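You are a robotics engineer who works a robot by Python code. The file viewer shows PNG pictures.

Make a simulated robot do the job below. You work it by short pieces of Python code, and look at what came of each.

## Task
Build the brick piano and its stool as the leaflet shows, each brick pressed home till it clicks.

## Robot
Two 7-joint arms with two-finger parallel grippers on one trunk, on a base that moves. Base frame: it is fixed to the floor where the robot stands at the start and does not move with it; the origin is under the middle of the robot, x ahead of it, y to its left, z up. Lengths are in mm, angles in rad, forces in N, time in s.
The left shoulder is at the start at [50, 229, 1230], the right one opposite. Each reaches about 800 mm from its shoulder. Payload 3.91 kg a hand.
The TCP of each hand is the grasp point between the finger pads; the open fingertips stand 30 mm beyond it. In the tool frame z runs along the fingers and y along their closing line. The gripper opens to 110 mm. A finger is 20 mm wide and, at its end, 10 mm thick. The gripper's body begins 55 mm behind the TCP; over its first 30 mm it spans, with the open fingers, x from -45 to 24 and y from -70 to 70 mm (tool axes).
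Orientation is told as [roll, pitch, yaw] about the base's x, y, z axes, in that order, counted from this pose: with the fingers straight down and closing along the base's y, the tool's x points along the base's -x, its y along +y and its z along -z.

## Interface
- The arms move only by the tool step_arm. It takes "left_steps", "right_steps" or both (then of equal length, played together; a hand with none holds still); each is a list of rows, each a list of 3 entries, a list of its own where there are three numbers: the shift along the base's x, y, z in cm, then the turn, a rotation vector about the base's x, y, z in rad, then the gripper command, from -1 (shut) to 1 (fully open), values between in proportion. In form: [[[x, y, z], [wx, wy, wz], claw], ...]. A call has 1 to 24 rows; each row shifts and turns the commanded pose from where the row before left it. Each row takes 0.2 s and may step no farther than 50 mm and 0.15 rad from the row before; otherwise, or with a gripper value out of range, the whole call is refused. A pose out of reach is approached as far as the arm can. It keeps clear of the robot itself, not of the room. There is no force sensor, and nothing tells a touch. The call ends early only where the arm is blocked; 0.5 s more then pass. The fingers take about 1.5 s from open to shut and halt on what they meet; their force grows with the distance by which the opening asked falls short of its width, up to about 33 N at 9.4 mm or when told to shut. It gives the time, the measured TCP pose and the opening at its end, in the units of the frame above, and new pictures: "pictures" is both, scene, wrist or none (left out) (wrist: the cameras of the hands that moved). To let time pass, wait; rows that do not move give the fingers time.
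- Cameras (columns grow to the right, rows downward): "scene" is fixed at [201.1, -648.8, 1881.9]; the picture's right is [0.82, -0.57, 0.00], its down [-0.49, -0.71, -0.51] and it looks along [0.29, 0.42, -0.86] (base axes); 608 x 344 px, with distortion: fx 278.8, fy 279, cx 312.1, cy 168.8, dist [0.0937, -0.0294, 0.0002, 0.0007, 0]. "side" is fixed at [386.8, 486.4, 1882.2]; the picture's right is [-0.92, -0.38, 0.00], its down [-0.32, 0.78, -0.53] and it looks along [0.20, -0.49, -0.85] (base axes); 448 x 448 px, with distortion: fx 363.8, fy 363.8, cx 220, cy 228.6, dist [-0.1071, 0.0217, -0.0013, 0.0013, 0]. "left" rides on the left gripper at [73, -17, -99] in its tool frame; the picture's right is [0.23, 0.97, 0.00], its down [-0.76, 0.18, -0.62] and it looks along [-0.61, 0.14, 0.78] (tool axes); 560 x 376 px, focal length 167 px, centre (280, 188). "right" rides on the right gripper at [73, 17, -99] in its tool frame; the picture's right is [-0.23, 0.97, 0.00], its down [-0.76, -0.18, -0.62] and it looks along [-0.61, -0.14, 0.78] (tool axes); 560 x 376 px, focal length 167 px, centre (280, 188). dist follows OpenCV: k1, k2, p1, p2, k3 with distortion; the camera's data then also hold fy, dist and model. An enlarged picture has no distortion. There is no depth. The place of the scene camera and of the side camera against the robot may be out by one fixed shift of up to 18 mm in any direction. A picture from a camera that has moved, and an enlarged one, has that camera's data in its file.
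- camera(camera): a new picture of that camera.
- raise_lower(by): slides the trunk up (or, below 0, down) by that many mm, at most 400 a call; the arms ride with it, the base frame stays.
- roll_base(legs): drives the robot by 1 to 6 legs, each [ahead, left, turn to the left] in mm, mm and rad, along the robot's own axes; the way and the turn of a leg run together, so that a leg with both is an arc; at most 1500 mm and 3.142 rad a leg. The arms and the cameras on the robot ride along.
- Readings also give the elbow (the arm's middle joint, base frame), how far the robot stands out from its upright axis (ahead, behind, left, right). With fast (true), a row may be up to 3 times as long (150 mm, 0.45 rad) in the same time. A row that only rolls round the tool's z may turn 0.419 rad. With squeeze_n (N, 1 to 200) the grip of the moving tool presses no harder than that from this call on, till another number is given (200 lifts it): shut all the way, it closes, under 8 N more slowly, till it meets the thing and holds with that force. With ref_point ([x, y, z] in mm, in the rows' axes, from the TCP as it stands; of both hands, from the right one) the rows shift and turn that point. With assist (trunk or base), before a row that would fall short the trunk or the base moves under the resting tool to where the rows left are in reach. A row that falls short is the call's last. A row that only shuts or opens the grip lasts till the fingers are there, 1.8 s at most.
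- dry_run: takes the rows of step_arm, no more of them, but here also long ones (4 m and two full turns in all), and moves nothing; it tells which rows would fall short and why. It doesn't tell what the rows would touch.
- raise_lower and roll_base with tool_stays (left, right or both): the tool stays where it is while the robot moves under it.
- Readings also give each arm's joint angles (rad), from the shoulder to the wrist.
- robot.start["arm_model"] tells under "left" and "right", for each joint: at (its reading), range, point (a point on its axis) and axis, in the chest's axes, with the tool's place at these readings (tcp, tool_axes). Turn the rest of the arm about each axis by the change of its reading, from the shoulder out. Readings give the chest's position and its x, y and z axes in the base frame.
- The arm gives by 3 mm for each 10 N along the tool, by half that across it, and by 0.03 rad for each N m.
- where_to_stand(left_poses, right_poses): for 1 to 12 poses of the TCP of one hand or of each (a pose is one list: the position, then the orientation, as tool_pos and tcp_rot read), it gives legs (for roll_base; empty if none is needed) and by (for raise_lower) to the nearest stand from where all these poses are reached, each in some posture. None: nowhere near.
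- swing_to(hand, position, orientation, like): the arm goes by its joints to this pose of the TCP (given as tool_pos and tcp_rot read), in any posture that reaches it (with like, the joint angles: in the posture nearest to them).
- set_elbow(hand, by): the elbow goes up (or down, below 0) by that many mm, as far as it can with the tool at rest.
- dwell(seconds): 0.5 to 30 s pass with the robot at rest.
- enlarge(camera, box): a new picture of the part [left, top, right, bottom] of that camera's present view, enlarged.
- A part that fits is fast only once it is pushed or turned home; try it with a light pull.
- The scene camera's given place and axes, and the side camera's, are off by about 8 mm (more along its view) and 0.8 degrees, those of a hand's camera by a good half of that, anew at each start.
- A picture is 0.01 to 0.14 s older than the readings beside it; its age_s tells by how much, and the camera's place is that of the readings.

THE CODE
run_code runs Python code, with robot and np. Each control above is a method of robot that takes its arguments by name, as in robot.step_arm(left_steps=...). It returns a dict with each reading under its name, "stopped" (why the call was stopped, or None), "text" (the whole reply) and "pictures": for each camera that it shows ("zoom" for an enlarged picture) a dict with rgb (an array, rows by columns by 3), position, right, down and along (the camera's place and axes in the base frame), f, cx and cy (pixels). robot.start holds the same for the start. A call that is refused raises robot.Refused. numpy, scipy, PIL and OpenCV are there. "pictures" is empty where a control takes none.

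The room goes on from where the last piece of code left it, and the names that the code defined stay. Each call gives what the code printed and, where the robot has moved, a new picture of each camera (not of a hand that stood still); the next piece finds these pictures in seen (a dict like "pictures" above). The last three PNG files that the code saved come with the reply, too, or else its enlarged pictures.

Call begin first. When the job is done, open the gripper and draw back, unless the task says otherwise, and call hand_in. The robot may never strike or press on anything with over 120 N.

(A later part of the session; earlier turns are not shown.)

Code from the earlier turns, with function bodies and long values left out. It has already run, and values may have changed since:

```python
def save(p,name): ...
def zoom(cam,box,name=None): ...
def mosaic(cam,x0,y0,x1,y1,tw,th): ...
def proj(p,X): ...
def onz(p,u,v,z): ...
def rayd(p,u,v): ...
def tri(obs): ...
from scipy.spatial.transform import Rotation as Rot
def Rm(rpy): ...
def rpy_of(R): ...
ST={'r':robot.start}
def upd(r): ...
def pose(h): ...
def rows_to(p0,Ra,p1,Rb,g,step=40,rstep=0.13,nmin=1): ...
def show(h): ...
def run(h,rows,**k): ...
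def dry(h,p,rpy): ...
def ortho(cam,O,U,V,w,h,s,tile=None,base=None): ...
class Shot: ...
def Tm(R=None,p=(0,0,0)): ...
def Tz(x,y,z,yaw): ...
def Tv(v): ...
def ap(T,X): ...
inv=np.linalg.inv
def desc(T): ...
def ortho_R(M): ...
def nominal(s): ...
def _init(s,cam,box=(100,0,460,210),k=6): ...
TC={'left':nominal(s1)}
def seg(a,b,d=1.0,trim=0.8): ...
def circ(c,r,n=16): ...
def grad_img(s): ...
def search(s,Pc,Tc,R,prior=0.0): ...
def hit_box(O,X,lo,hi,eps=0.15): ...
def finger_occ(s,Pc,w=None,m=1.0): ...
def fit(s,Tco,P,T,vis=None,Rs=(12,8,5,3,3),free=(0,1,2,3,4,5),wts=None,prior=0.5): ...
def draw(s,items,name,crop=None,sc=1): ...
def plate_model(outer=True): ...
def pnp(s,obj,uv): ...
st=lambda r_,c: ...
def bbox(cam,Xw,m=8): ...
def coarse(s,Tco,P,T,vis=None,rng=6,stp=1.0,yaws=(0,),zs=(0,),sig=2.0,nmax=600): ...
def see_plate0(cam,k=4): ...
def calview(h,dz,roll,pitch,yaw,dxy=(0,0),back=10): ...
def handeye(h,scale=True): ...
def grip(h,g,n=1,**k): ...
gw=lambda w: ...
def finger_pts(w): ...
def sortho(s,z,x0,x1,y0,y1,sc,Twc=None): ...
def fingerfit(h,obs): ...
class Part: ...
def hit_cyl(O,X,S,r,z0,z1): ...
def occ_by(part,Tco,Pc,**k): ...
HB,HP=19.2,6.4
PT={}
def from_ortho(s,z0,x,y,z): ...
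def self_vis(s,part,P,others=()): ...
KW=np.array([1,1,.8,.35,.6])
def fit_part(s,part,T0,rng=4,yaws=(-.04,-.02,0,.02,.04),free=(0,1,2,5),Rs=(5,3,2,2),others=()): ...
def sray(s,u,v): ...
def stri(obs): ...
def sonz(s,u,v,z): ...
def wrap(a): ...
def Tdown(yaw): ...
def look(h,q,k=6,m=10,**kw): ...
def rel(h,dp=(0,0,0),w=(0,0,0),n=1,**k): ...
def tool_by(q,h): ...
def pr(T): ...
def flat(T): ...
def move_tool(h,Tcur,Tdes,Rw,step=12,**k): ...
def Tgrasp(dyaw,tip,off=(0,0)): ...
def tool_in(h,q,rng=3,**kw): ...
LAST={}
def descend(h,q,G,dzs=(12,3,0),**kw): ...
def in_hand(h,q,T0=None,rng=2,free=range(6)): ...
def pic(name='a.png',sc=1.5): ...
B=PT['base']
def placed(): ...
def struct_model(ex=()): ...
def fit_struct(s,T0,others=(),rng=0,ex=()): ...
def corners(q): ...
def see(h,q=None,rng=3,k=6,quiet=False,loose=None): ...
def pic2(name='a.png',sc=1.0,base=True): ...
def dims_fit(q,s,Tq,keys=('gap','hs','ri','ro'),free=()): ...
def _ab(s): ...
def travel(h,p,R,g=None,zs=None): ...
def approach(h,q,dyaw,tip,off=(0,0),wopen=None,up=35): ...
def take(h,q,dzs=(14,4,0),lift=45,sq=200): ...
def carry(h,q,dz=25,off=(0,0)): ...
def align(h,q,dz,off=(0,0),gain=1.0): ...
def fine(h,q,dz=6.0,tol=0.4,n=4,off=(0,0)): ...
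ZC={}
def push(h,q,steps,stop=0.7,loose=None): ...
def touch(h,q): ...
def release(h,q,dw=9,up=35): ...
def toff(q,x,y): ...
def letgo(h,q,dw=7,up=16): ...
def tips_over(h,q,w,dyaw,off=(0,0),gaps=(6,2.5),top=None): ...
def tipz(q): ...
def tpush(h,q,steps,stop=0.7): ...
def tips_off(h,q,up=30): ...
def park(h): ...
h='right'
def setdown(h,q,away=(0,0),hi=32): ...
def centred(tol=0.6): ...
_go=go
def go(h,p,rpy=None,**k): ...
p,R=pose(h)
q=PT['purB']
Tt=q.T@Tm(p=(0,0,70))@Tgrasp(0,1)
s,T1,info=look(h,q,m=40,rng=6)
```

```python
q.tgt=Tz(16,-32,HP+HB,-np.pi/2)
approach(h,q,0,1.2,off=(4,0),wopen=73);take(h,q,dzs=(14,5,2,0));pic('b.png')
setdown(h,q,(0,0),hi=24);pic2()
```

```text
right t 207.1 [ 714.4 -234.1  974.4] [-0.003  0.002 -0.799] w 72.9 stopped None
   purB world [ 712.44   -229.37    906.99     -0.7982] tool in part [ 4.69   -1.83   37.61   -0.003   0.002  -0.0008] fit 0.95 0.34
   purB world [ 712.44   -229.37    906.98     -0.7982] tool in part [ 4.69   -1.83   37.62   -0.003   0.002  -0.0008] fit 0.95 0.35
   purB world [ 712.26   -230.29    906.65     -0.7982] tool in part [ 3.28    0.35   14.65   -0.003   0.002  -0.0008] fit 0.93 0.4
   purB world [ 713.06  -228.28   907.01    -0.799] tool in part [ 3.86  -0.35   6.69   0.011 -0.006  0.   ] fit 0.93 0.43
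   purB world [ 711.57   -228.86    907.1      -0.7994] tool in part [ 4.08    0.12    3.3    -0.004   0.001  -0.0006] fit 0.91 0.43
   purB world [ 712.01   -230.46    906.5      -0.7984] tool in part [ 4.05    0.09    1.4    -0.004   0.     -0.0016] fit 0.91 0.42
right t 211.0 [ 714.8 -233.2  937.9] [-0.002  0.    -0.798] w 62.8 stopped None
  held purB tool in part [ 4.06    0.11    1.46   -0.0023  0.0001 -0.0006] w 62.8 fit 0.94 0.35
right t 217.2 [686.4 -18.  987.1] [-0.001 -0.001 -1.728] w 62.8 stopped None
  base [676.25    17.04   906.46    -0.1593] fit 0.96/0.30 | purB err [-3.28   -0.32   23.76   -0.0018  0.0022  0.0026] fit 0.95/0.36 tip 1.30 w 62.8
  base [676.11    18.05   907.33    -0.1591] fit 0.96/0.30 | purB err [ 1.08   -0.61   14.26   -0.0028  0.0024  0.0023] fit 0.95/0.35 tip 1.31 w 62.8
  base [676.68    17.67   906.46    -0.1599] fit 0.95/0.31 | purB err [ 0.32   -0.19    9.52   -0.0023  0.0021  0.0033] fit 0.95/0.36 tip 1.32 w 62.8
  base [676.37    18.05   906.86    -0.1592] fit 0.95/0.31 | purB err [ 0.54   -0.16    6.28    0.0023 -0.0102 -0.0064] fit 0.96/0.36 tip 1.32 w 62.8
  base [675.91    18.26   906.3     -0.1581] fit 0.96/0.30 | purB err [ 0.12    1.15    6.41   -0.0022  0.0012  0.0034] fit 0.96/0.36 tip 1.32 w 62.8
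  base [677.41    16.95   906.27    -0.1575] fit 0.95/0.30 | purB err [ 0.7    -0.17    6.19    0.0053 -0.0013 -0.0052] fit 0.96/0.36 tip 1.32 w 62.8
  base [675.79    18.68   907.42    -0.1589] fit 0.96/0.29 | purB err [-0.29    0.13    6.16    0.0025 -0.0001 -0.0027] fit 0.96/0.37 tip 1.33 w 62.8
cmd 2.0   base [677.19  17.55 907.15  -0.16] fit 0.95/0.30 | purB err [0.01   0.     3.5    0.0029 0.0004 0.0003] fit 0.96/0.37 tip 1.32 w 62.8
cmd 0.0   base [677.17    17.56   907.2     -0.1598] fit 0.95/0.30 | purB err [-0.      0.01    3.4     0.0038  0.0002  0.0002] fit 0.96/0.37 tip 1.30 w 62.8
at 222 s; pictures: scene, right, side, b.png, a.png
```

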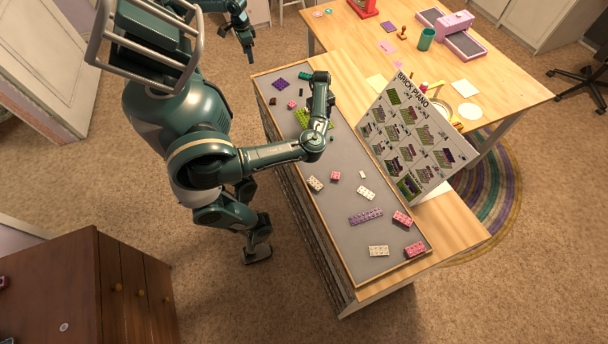

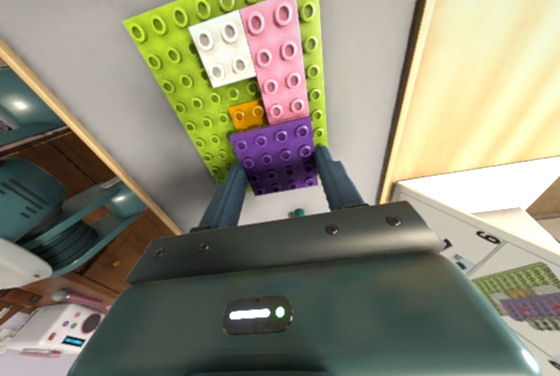

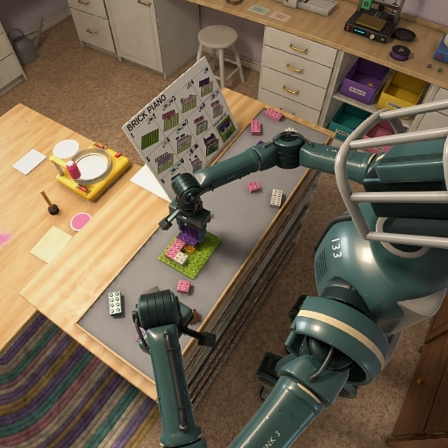

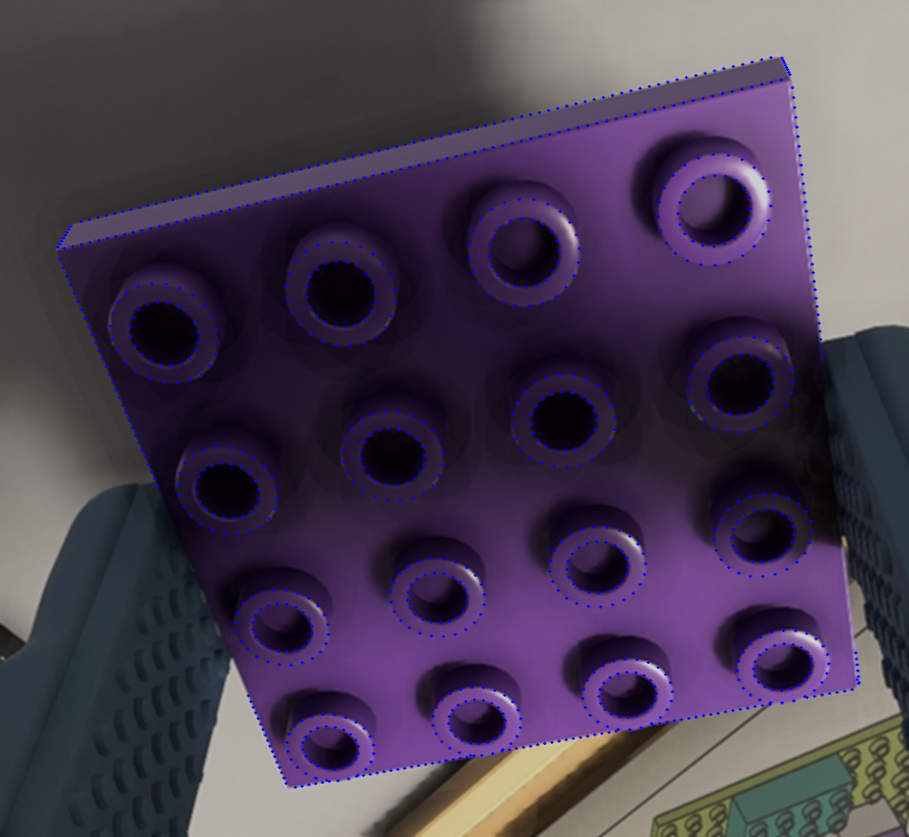

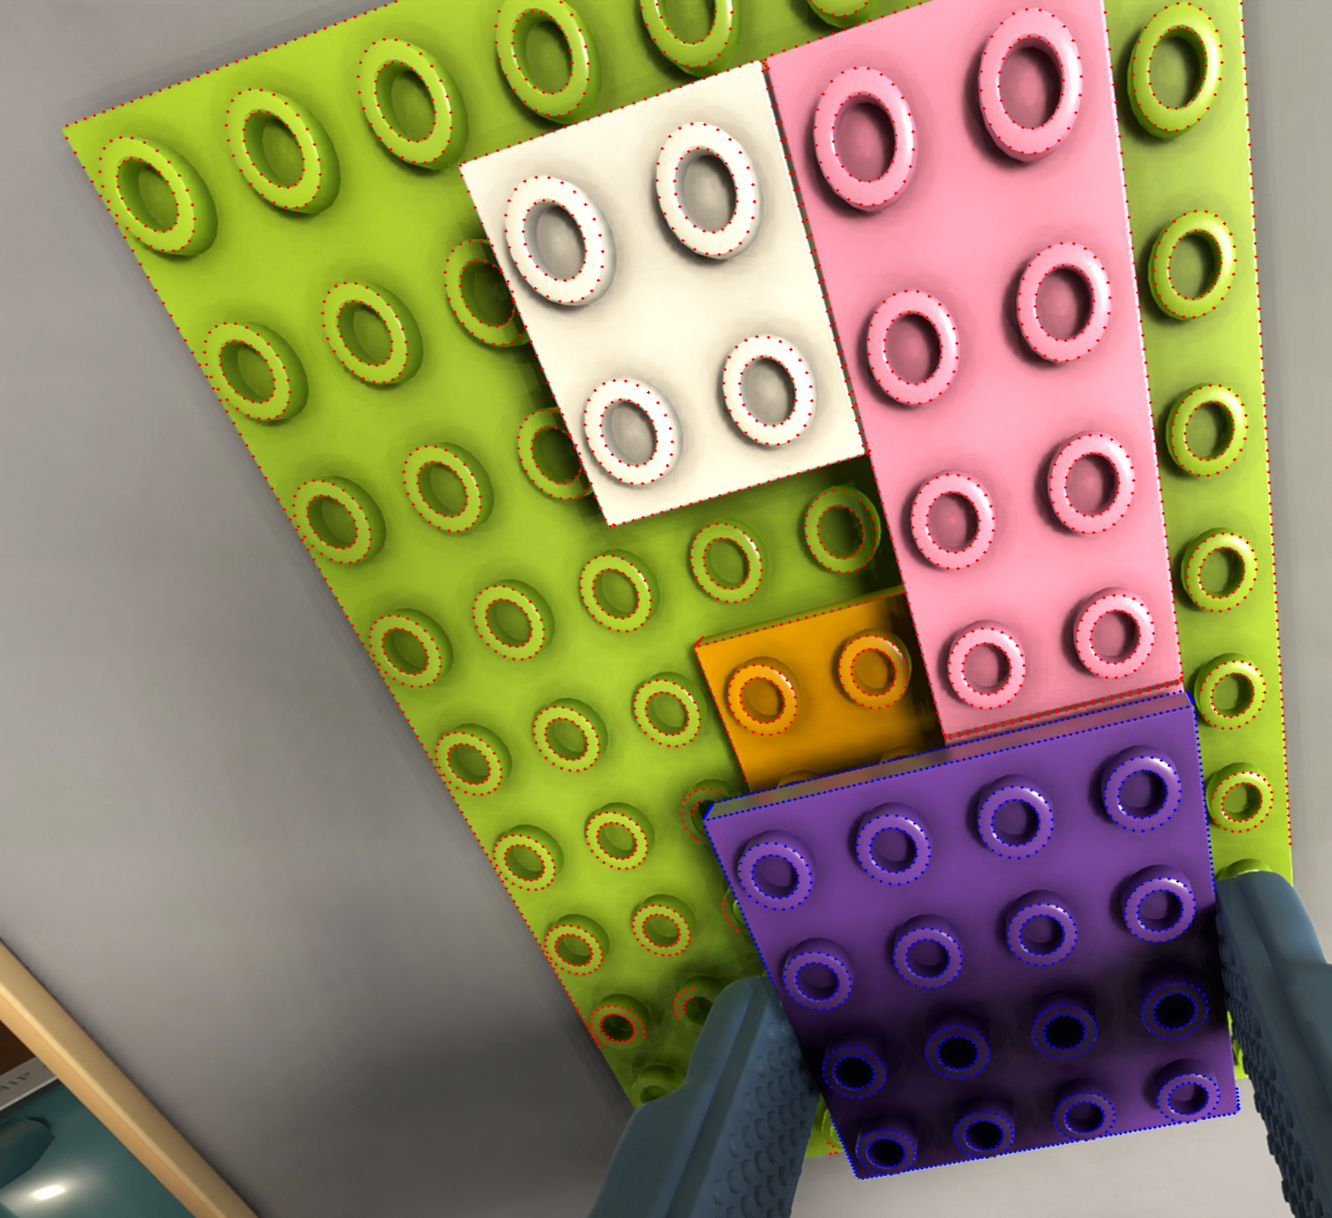

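```python
def push(h,q,steps,stop=0.7):
    t0=inv(q.Ttq)[2,3]
    for dz in steps:
        r=rel(h,(0,0,-dz),n=int(np.ceil(abs(dz)/3)));ZC[h]-=dz;print('cmd',round(ZC[h],1),r['stopped'] or '',end='')
        see(h,q)
        if LAST['E'][2,3]<stop or r['stopped'] or abs(inv(q.Ttq)[2,3]-t0)>1.2: break
        if 'short' in r['text']: print(r['text']);break
push(h,q,[5,4,3,2,2,2,2]);pic2()
```

```text
cmd -5.0   base [677.34   17.55  907.18   -0.161] fit 0.94/0.30 | purB err [-0.01    0.02    3.11    0.0069  0.0002  0.0004] fit 0.96/0.37 tip 1.30 w 62.8
cmd -9.0   base [676.59    18.68   906.18    -0.1606] fit 0.95/0.29 | purB err [0.02   0.02   2.92   0.0072 0.0031 0.0009] fit 0.96/0.38 tip 1.32 w 62.8
cmd -12.0   base [676.57    18.66   906.12    -0.1608] fit 0.94/0.31 | purB err [0.01   0.04   2.78   0.0095 0.0043 0.0012] fit 0.96/0.37 tip 1.30 w 62.8
cmd -14.0   base [676.64    18.75   906.15    -0.1598] fit 0.95/0.31 | purB err [0.01   0.04   2.7    0.0104 0.0044 0.0012] fit 0.95/0.37 tip 1.30 w 62.8
cmd -16.0   base [676.68    18.73   906.12    -0.1597] fit 0.94/0.31 | purB err [0.01   0.04   2.53   0.0128 0.0044 0.0011] fit 0.95/0.37 tip 1.30 w 62.8
cmd -18.0   base [677.72    17.62   906.57    -0.1593] fit 0.95/0.30 | purB err [0.     0.07   0.49   0.0206 0.0046 0.0011] fit 0.96/0.37 tip 1.04 w 62.9
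at 225 s; pictures: scene, right, side, a.png
```

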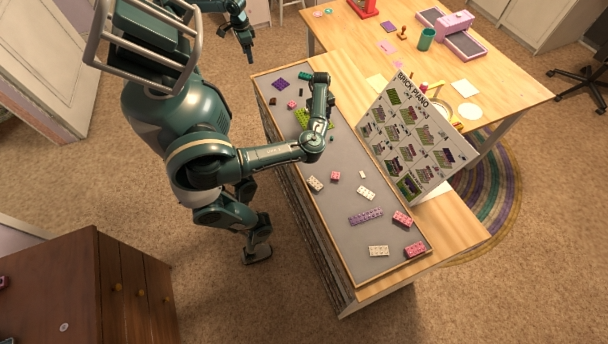

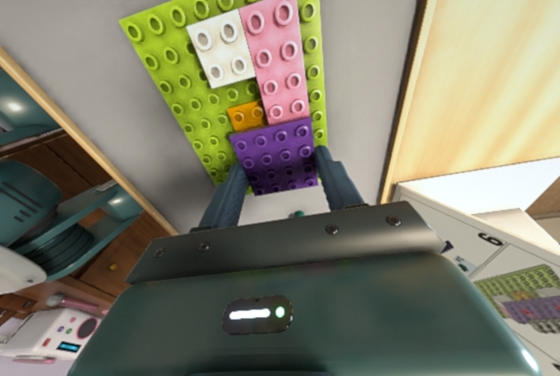

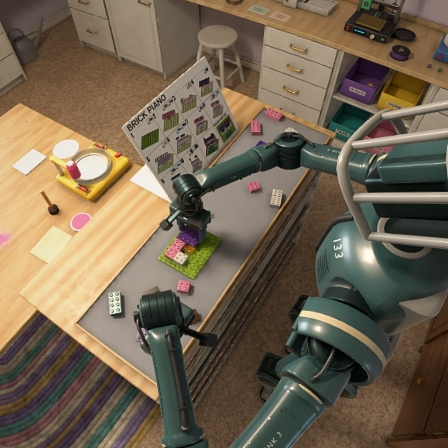

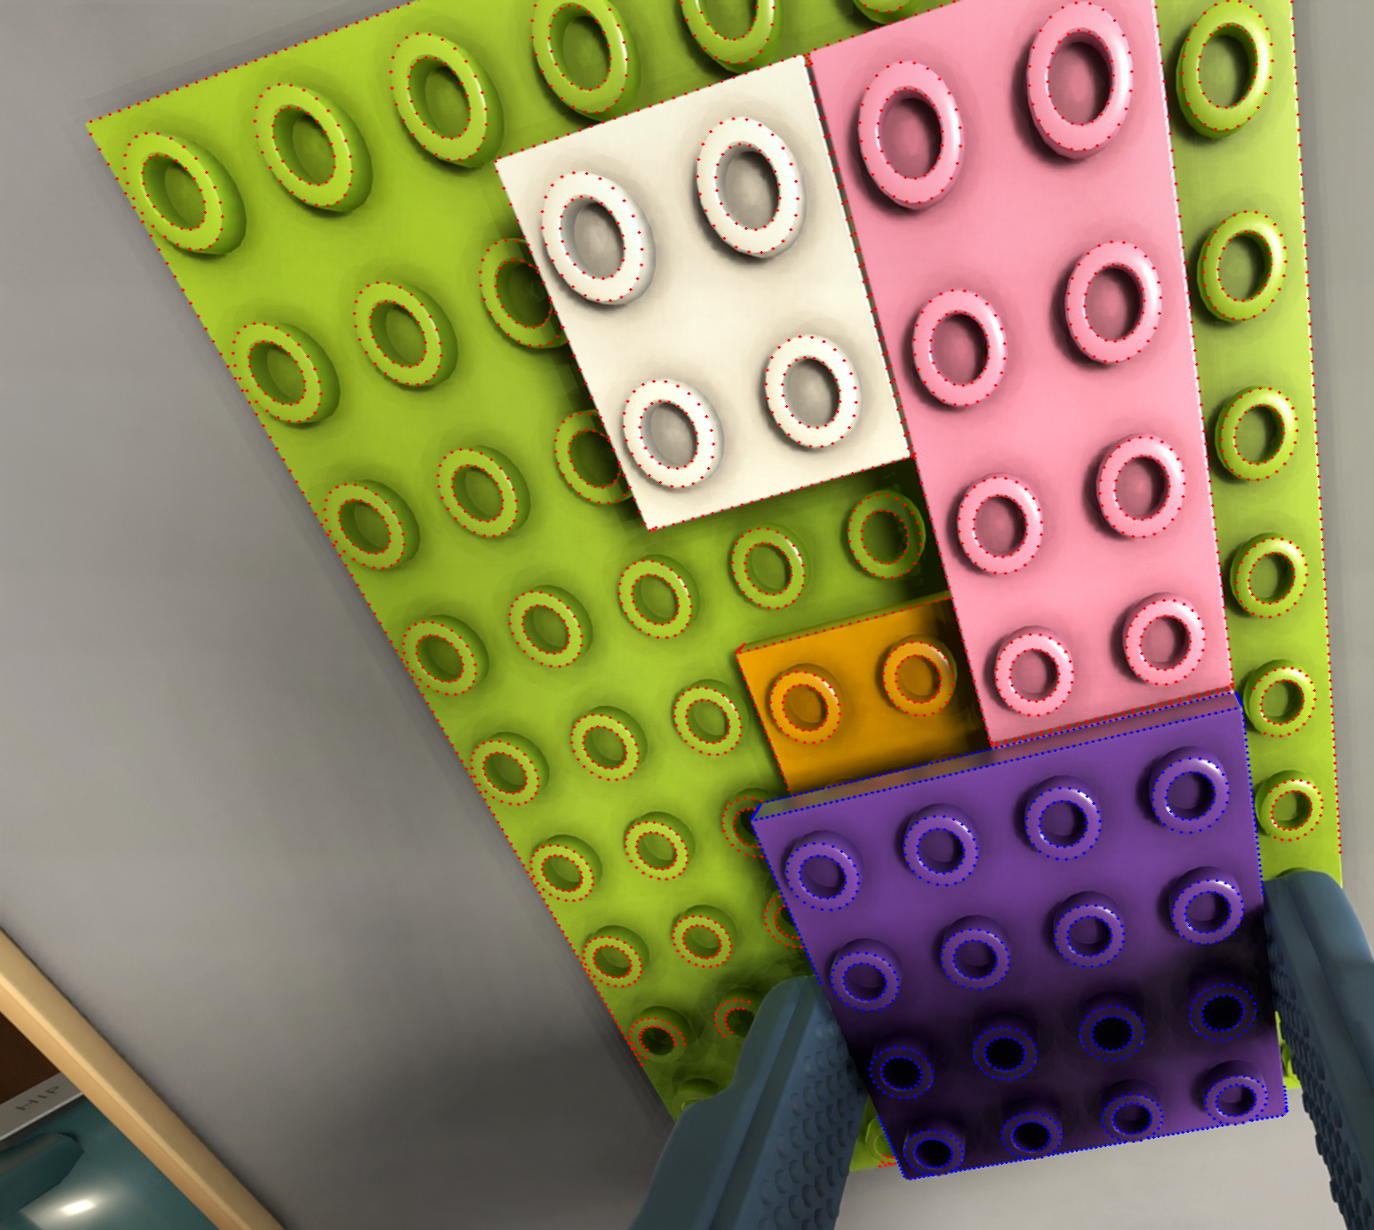

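```python
push(h,q,[1.5,1.5],stop=0.1)
```

```text
cmd -19.5   base [677.76    17.62   906.48    -0.1593] fit 0.95/0.30 | purB err [-0.01    0.08    0.47    0.0201  0.0049  0.0012] fit 0.95/0.37 tip 1.04 w 62.8
cmd -21.0   base [677.76    17.61   906.49    -0.1593] fit 0.94/0.31 | purB err [-0.      0.07    0.46    0.0201  0.0047  0.0011] fit 0.95/0.36 tip 1.03 w 62.8
at 225 s; pictures: scene, side, 1749_zoom.png, 1750_zoom.png, 1751_zoom.png
```

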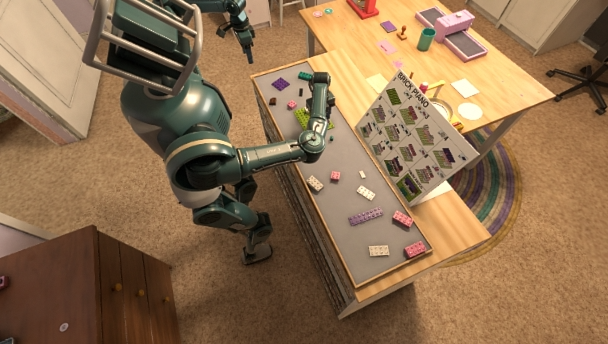

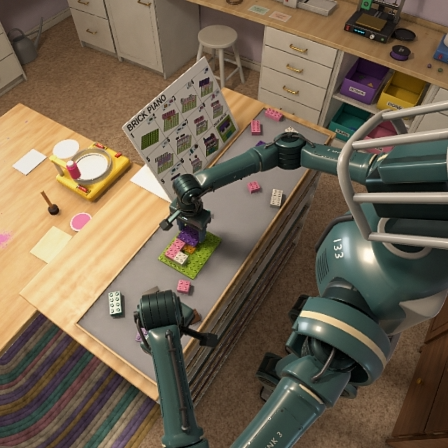

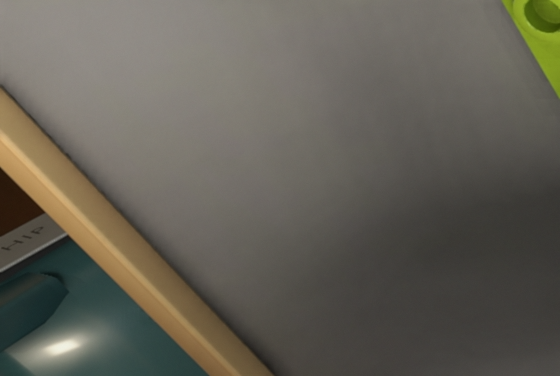

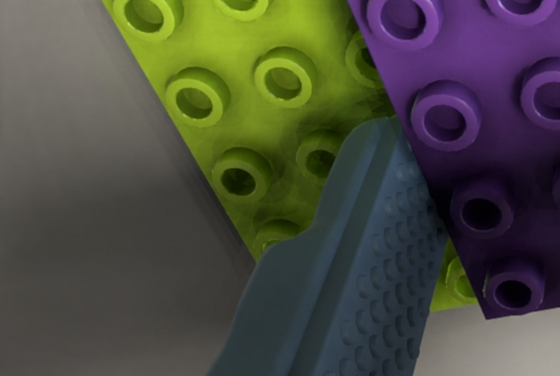

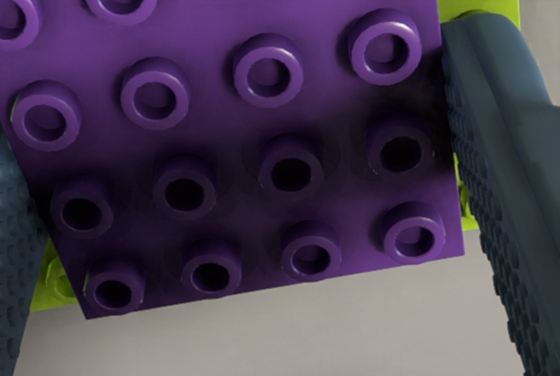

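```python
letgo(h,q,dw=9,up=20)
tips_over(h,q,8,-np.pi/2,off=(16,0),gaps=(6,2.5));pic2()
```

```text
right t 227.8 [687.7 -20.5 984.2] [-0.001 -0.006 -1.732] w 72.7 stopped None
  base [677.94    17.39   907.52    -0.1592] fit 0.96/0.30 | purB err [-0.1     0.09    0.61    0.0195  0.0057  0.0013] fit 0.93/0.38
  base [676.85    17.06   906.9     -0.1582] fit 0.95/0.30 | purB err [ 0.13   -0.11    0.26    0.0142  0.     -0.0006] fit 0.93/0.31
     tips at 6.25 [ 32.31   -32.25    72.75    -0.0014   0.0013  -1.5728]
  base [677.38    15.89   907.41    -0.1602] fit 0.93/0.31 | purB err [ 0.15   -0.13    0.23    0.014  -0.0003 -0.0008] fit 0.93/0.30
     tips at 3.4 [ 31.79   -31.35    69.9     -0.0002   0.0016  -1.5638]
at 231 s; pictures: scene, right, left, side, a.png
```

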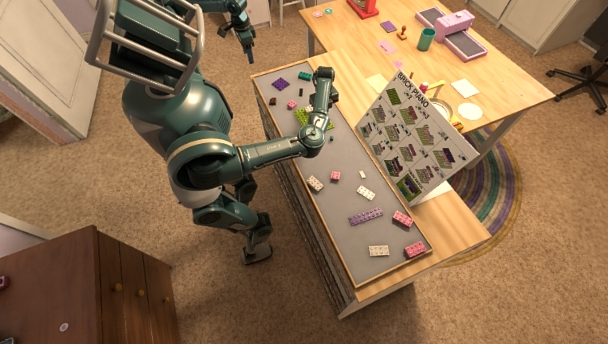

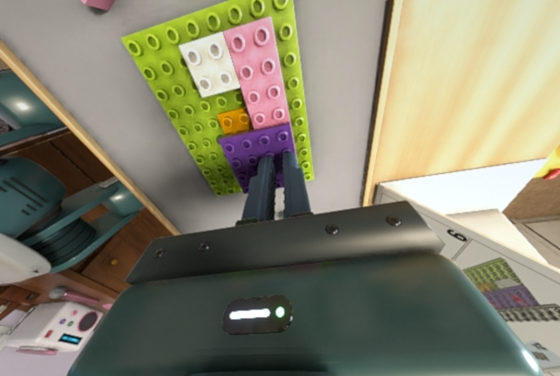

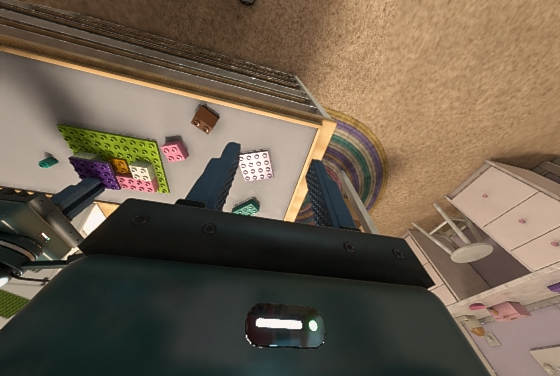

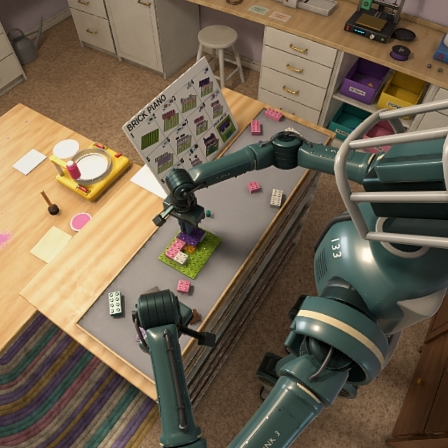

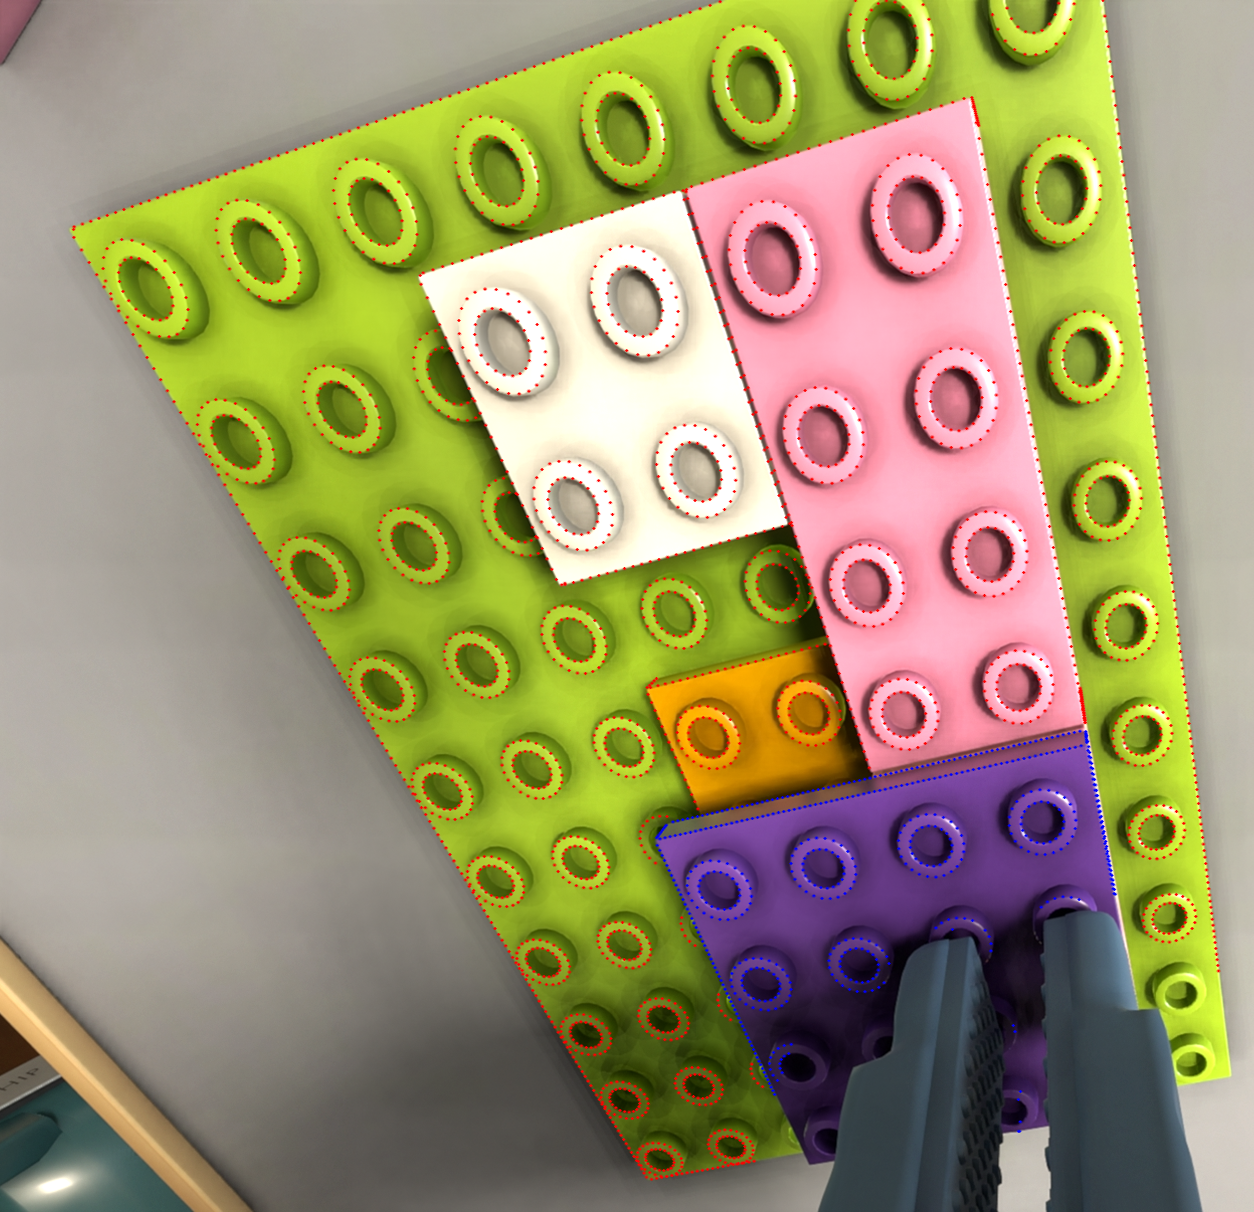

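```python
tpush(h,q,[5,4,4,3,3],stop=-1)
```

```text
base [677.83    16.8    908.67    -0.1578] fit 0.93/0.32 | purB err [ 0.14   -0.12    0.25    0.0143 -0.0002 -0.0006] fit 0.94/0.32
     cmd -1.6  tips at 1.85 [ 31.93 -31.44] 9.3
  base [677.82    16.92   908.64    -0.1589] fit 0.94/0.32 | purB err [ 0.16   -0.15    0.18    0.0134 -0.0002 -0.0007] fit 0.94/0.29
     cmd -5.6  tips at 1.76 [ 32.   -31.44] 8.8
  base [677.78   16.87  908.68   -0.159] fit 0.95/0.31 | purB err [-0.16    0.18    0.82    0.0156  0.005   0.002 ] fit 0.91/0.47
     cmd -9.6  tips at 1.53 [ 31.95 -31.45] 8.8
  base [677.77   16.74  908.57   -0.159] fit 0.95/0.30 | purB err [-0.17    0.19    0.82    0.0148  0.0041  0.0022] fit 0.93/0.46
     cmd -12.6  tips at 1.48 [ 31.97 -31.43] 8.8
  base [677.79    17.74   906.08    -0.1591] fit 0.95/0.30 | purB err [-0.17    0.18    0.7     0.0113  0.0025  0.0024] fit 0.96/0.48
     cmd -15.6  tips at 1.28 [ 32.03 -31.44] 8.8
at 233 s; pictures: scene, side, 1866_zoom.png, 1867_zoom.png, 1868_zoom.png
```

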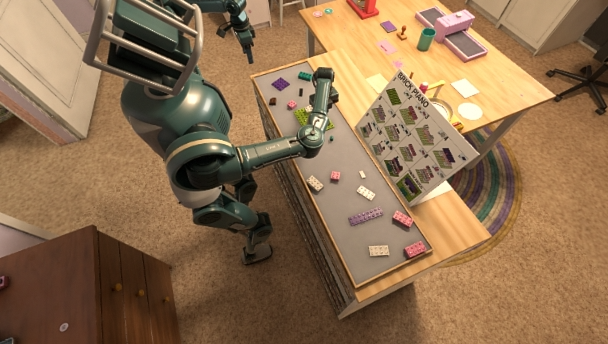

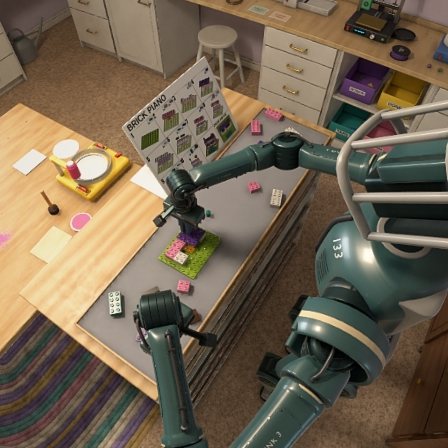

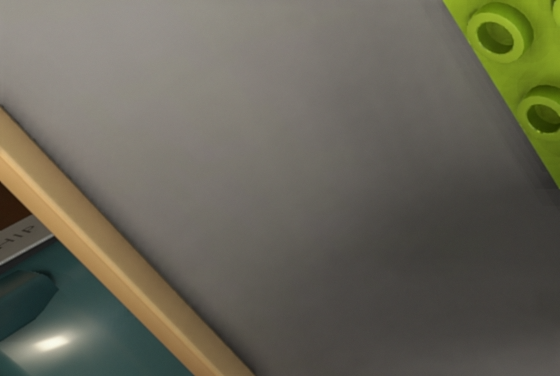

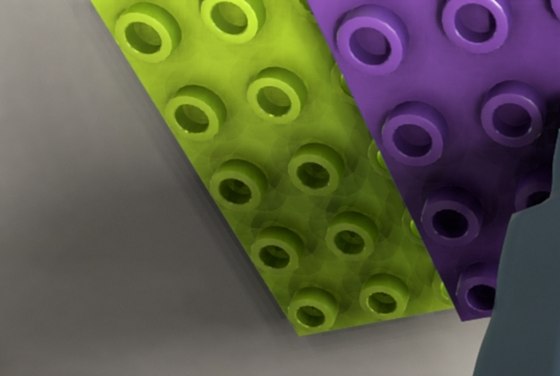

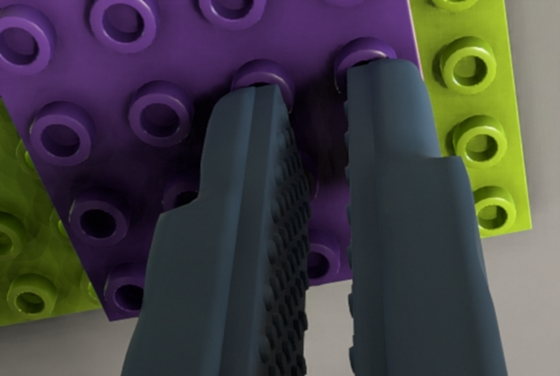

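```python
tpush(h,q,[2,2,2],stop=-1);pic2()
```

```text
base [677.67  17.65 906.26  -0.16] fit 0.94/0.31 | purB err [-0.14    0.18    0.48    0.0056 -0.0041  0.002 ] fit 0.91/0.48
     cmd -17.6  tips at 0.91 [ 32.17 -31.37] 8.8
  base [677.7   17.74 906.16  -0.16] fit 0.93/0.31 | purB err [-0.13    0.17    0.44    0.0052 -0.004   0.0019] fit 0.89/0.51
     cmd -19.6  tips at 0.88 [ 32.19 -31.37] 8.8
  base [677.72  17.79 906.21  -0.16] fit 0.94/0.31 | purB err [-0.13    0.16    0.34    0.0052 -0.002   0.0019] fit 0.88/0.50
     cmd -21.6  tips at 0.79 [ 32.19 -31.4 ] 8.9
at 234 s; pictures: scene, side, a.png
```

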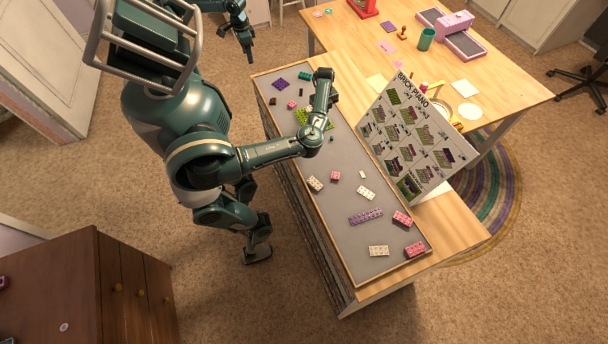

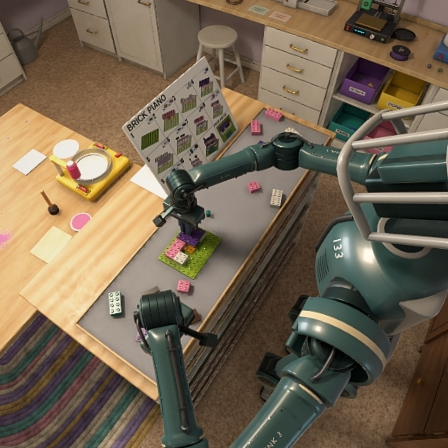

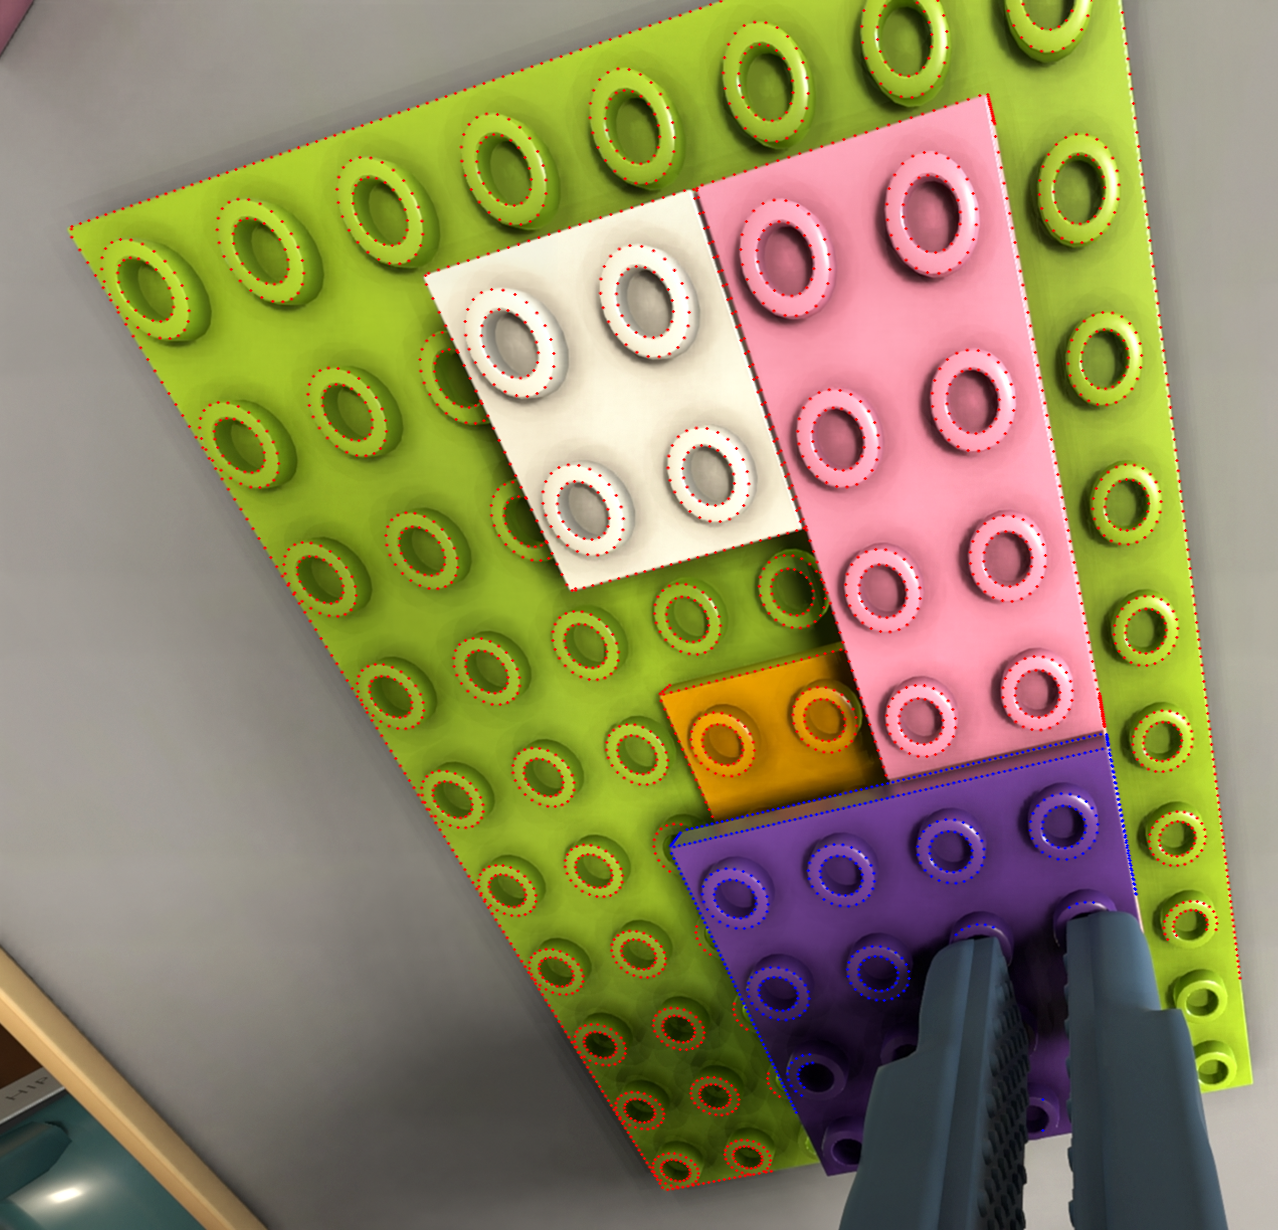

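```python
def check(h,names=None,shot=True):
    if shot: see(h,None,quiet=False)
    s=LAST['s'];Tb=LAST['Tb'];it=[]
    for u in placed():
        if u is B or (names and u.name not in names): continue
        oth=[(v,Tb@v.tgt) for v in placed() if v is not u and v is not B]
        P,T,K=u.edges();vis=self_vis(s,u,P,oth)(Tb@u.tgt)&(K!=3)
        if vis.sum()<60: continue
        T1,info=fit(s,Tb@u.tgt,P[vis],T[vis],None,Rs=(6,4,2,2),free=(2,3,4),wts=KW[K[vis]])
        E=inv(Tb)@T1;c=ap(E,corners(u)[::2]);o=np.lexsort((-c[:,1].round(),-c[:,0].round()))
        print('   %-7s heights BL BR FL FR'%u.name,(c[o,2]-u.tgt[2,3]).round(2),'fit %.2f/%.2f n %d'%(info['inl'],info['mad'],info['N']))
        it.append((ap(T1,P[vis]),(0,0,255)))
    return it
def view(h,yaw,back=50,z=85,side=0,tilt=0.0,g=1,zs=None):
    """look at the build from direction yaw (0: from the front), TCP 'back' mm short of the build's middle"""
    R=B.T[:3,:3]@Rot.from_euler('z',yaw).as_matrix()@Rm([0,-tilt,0]);c=ap(B.T,[16,0,0]);d=B.T[:3,:3]@np.array([np.cos(yaw),np.sin(yaw),0]);e=np.array([-d[1],d[0],0])
    travel(h,c-d*back+e*side+[0,0,z+30],R,g=g,zs=zs);grip(h,g)
tips_off(h,q)
view(h,0,back=50,z=75,zs=1010);check(h);save(LAST['s'].img,'a.png')
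view(h,-2.6,back=35,z=75,zs=1010);check(h);save(LAST['s'].img,'b.png')
```

```text
base [676.79    17.37   906.48    -0.1604] fit 0.97/0.28 | purB err [ 0.15   -0.2    -0.42   -0.0055 -0.0029 -0.0007] fit 0.96/0.33
right t 240.9 [ 644.    22.3 1012.2] [ 0.003  0.006 -0.156] w 109.8 stopped None
  base [677.62   17.14  907.42   -0.158] fit 0.95/0.29
   orange  heights BL BR FL FR [-0.26 -0.24  0.12  0.13] fit 0.94/0.43 n 217
   purB    heights BL BR FL FR [-0.11 -0.04  0.06  0.12] fit 0.96/0.40 n 1004
   pinkA   heights BL BR FL FR [ 0.1   0.22 -0.03  0.09] fit 0.93/0.41 n 540
   w2A     heights BL BR FL FR [-0.07 -0.07 -0.05 -0.05] fit 0.96/0.26 n 335
right t 246.2 [ 724.    26.4 1014.4] [-0.001 -0.001 -2.757] w 109.8 stopped None
  base [676.18    16.18   907.7     -0.1588] fit 0.95/0.30
   orange  heights BL BR FL FR [ 0.05  0.01 -0.04 -0.08] fit 0.93/0.15 n 130
   purB    heights BL BR FL FR [ 0.12 -0.04 -0.03 -0.19] fit 0.89/0.36 n 971
   pinkA   heights BL BR FL FR [0.04 0.05 0.01 0.03] fit 0.92/0.27 n 626
   w2A     heights BL BR FL FR [0.1  0.05 0.19 0.14] fit 0.96/0.28 n 257
at 247 s; pictures: scene, right, side, a.png, b.png
```

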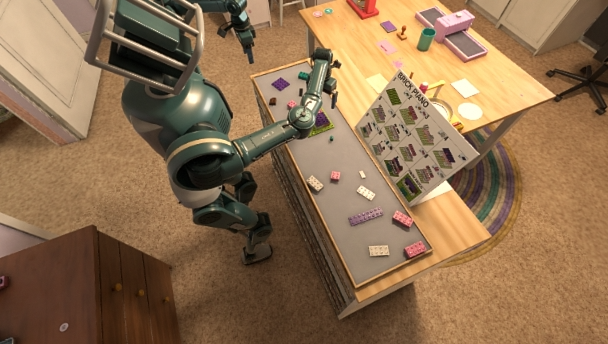

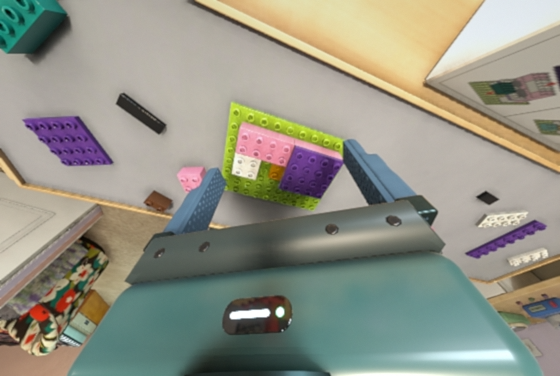

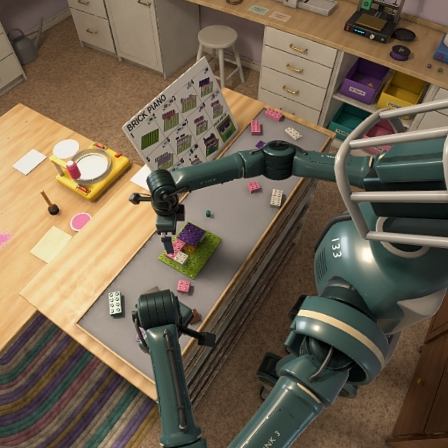

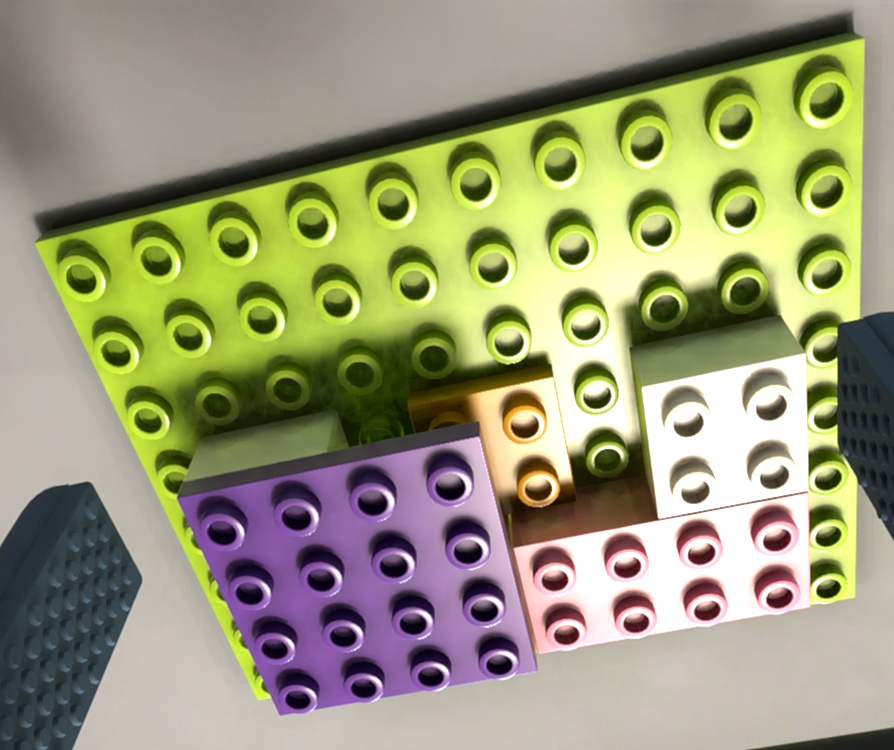

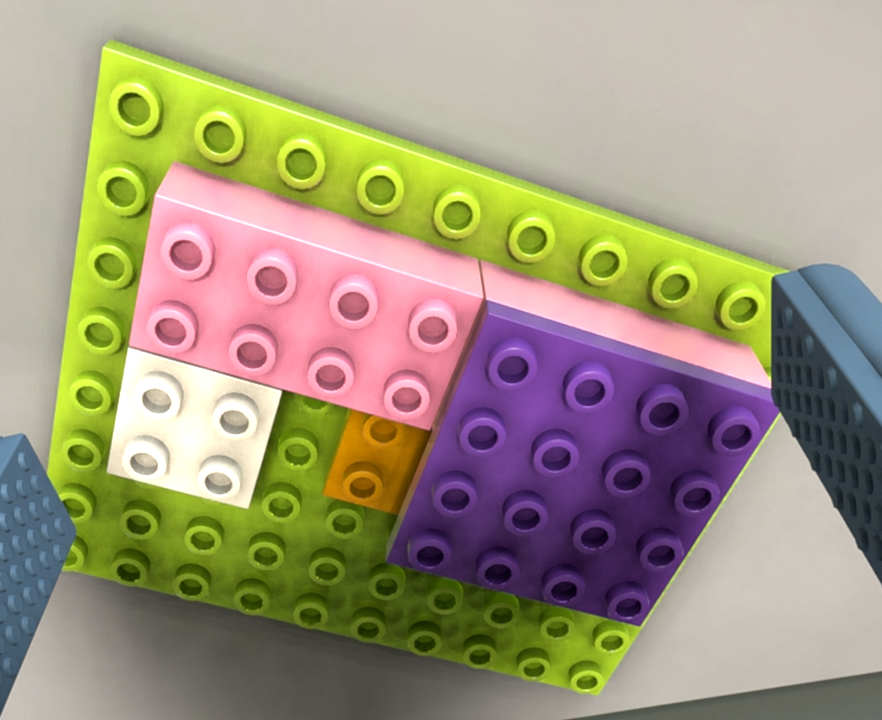

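```python
p,R=pose('right');go('right',[p[0]-40,p[1],1090],[0,0,-1.5],quiet=True);park('right')
h='left';q=PT['purA'];q.tgt=Tz(16,32,HP+HB,-np.pi/2)
approach(h,q,0,1.2,off=(-4,0),wopen=73);take(h,q,dzs=(14,5,2,0))
setdown(h,q,(0,1),hi=24);pic2()
```

```text
right t 253.4 [ 448.4 -327.5 1109.6] [ 0.005  0.003 -0.169] w 109.8 stopped None
left t 256.7 [668.  289.  971.2] [0.001 0.    0.203] w 72.5 stopped None
   purA world [671.67  290.89  906.72    0.202] tool in part [-3.97  -1.11  34.68   0.001  0.    -0.001] fit 0.94 0.39
   purA world [671.68   290.88   906.71     0.2019] tool in part [-3.98   -1.11   34.69    0.001   0.     -0.0009] fit 0.94 0.38
   purA world [670.83   290.46   907.63     0.2024] tool in part [-4.11   -0.95   15.17    0.001   0.002  -0.0014] fit 0.93 0.38
   purA world [671.84   290.91   907.93     0.2021] tool in part [-2.76    0.15    5.87    0.001   0.     -0.0011] fit 0.87 0.37
   purA world [671.41   290.51   907.3      0.2023] tool in part [-4.27    0.15    4.      0.001   0.     -0.0013] fit 0.87 0.36
   purA world [671.57   290.67   907.26     0.2039] tool in part [-4.08    0.36    1.44    0.001   0.     -0.0009] fit 0.87 0.36
left t 260.4 [667.6 290.2 938.6] [0.    0.    0.209] w 62.7 stopped None
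  held purA tool in part [-3.99    0.05    1.23    0.0011  0.0016  0.0061] w 62.7 fit 0.93 0.37
left t 268.4 [699.7  50.9 985.8] [-0.002  0.002 -1.73 ] w 62.7 stopped None
  base [677.65    15.87   906.63    -0.1555] fit 0.97/0.20 | purA err [-2.12    0.19   22.3    -0.0051  0.0003 -0.0098] fit 0.97/0.35 tip 1.21 w 62.7
  base [677.22   17.87  908.     -0.158] fit 0.98/0.20 | purA err [-3.16    0.86   15.22   -0.0048 -0.001   0.    ] fit 0.97/0.35 tip 1.29 w 62.7
  base [676.88   16.71  907.14   -0.157] fit 0.95/0.25 | purA err [-0.95   -0.29    9.14    0.004  -0.0042  0.0001] fit 0.97/0.32 tip 1.21 w 62.7
  base [677.24    18.45   907.45    -0.1574] fit 0.98/0.21 | purA err [ 0.13   -0.85    5.47    0.0092  0.0043  0.0002] fit 0.98/0.29 tip 1.17 w 62.7
  base [677.69   17.32  906.71   -0.158] fit 0.95/0.24 | purA err [-0.15    0.57    6.34   -0.0037  0.0009  0.0003] fit 0.98/0.29 tip 1.20 w 62.7
  base [677.53   16.39  907.42   -0.158] fit 0.95/0.25 | purA err [-0.64   -0.28    6.32   -0.0031 -0.0007  0.0004] fit 0.98/0.31 tip 1.17 w 62.7
  base [677.58    17.25   907.03    -0.1577] fit 0.98/0.22 | purA err [ 0.51   -0.02    6.13   -0.0038  0.0001  0.0002] fit 0.98/0.31 tip 1.16 w 62.7
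cmd 2.0   base [677.28    17.71   908.17    -0.1556] fit 0.97/0.22 | purA err [ 0.15   -0.03    3.4    -0.0014  0.0011  0.0003] fit 0.97/0.33 tip 1.14 w 62.7
cmd 0.0   base [677.38    17.54   908.16    -0.1557] fit 0.97/0.22 | purA err [ 0.16   -0.02    3.29    0.0017  0.0018  0.0004] fit 0.97/0.33 tip 1.16 w 62.7
at 273 s; pictures: scene, right, left, side, a.png
```

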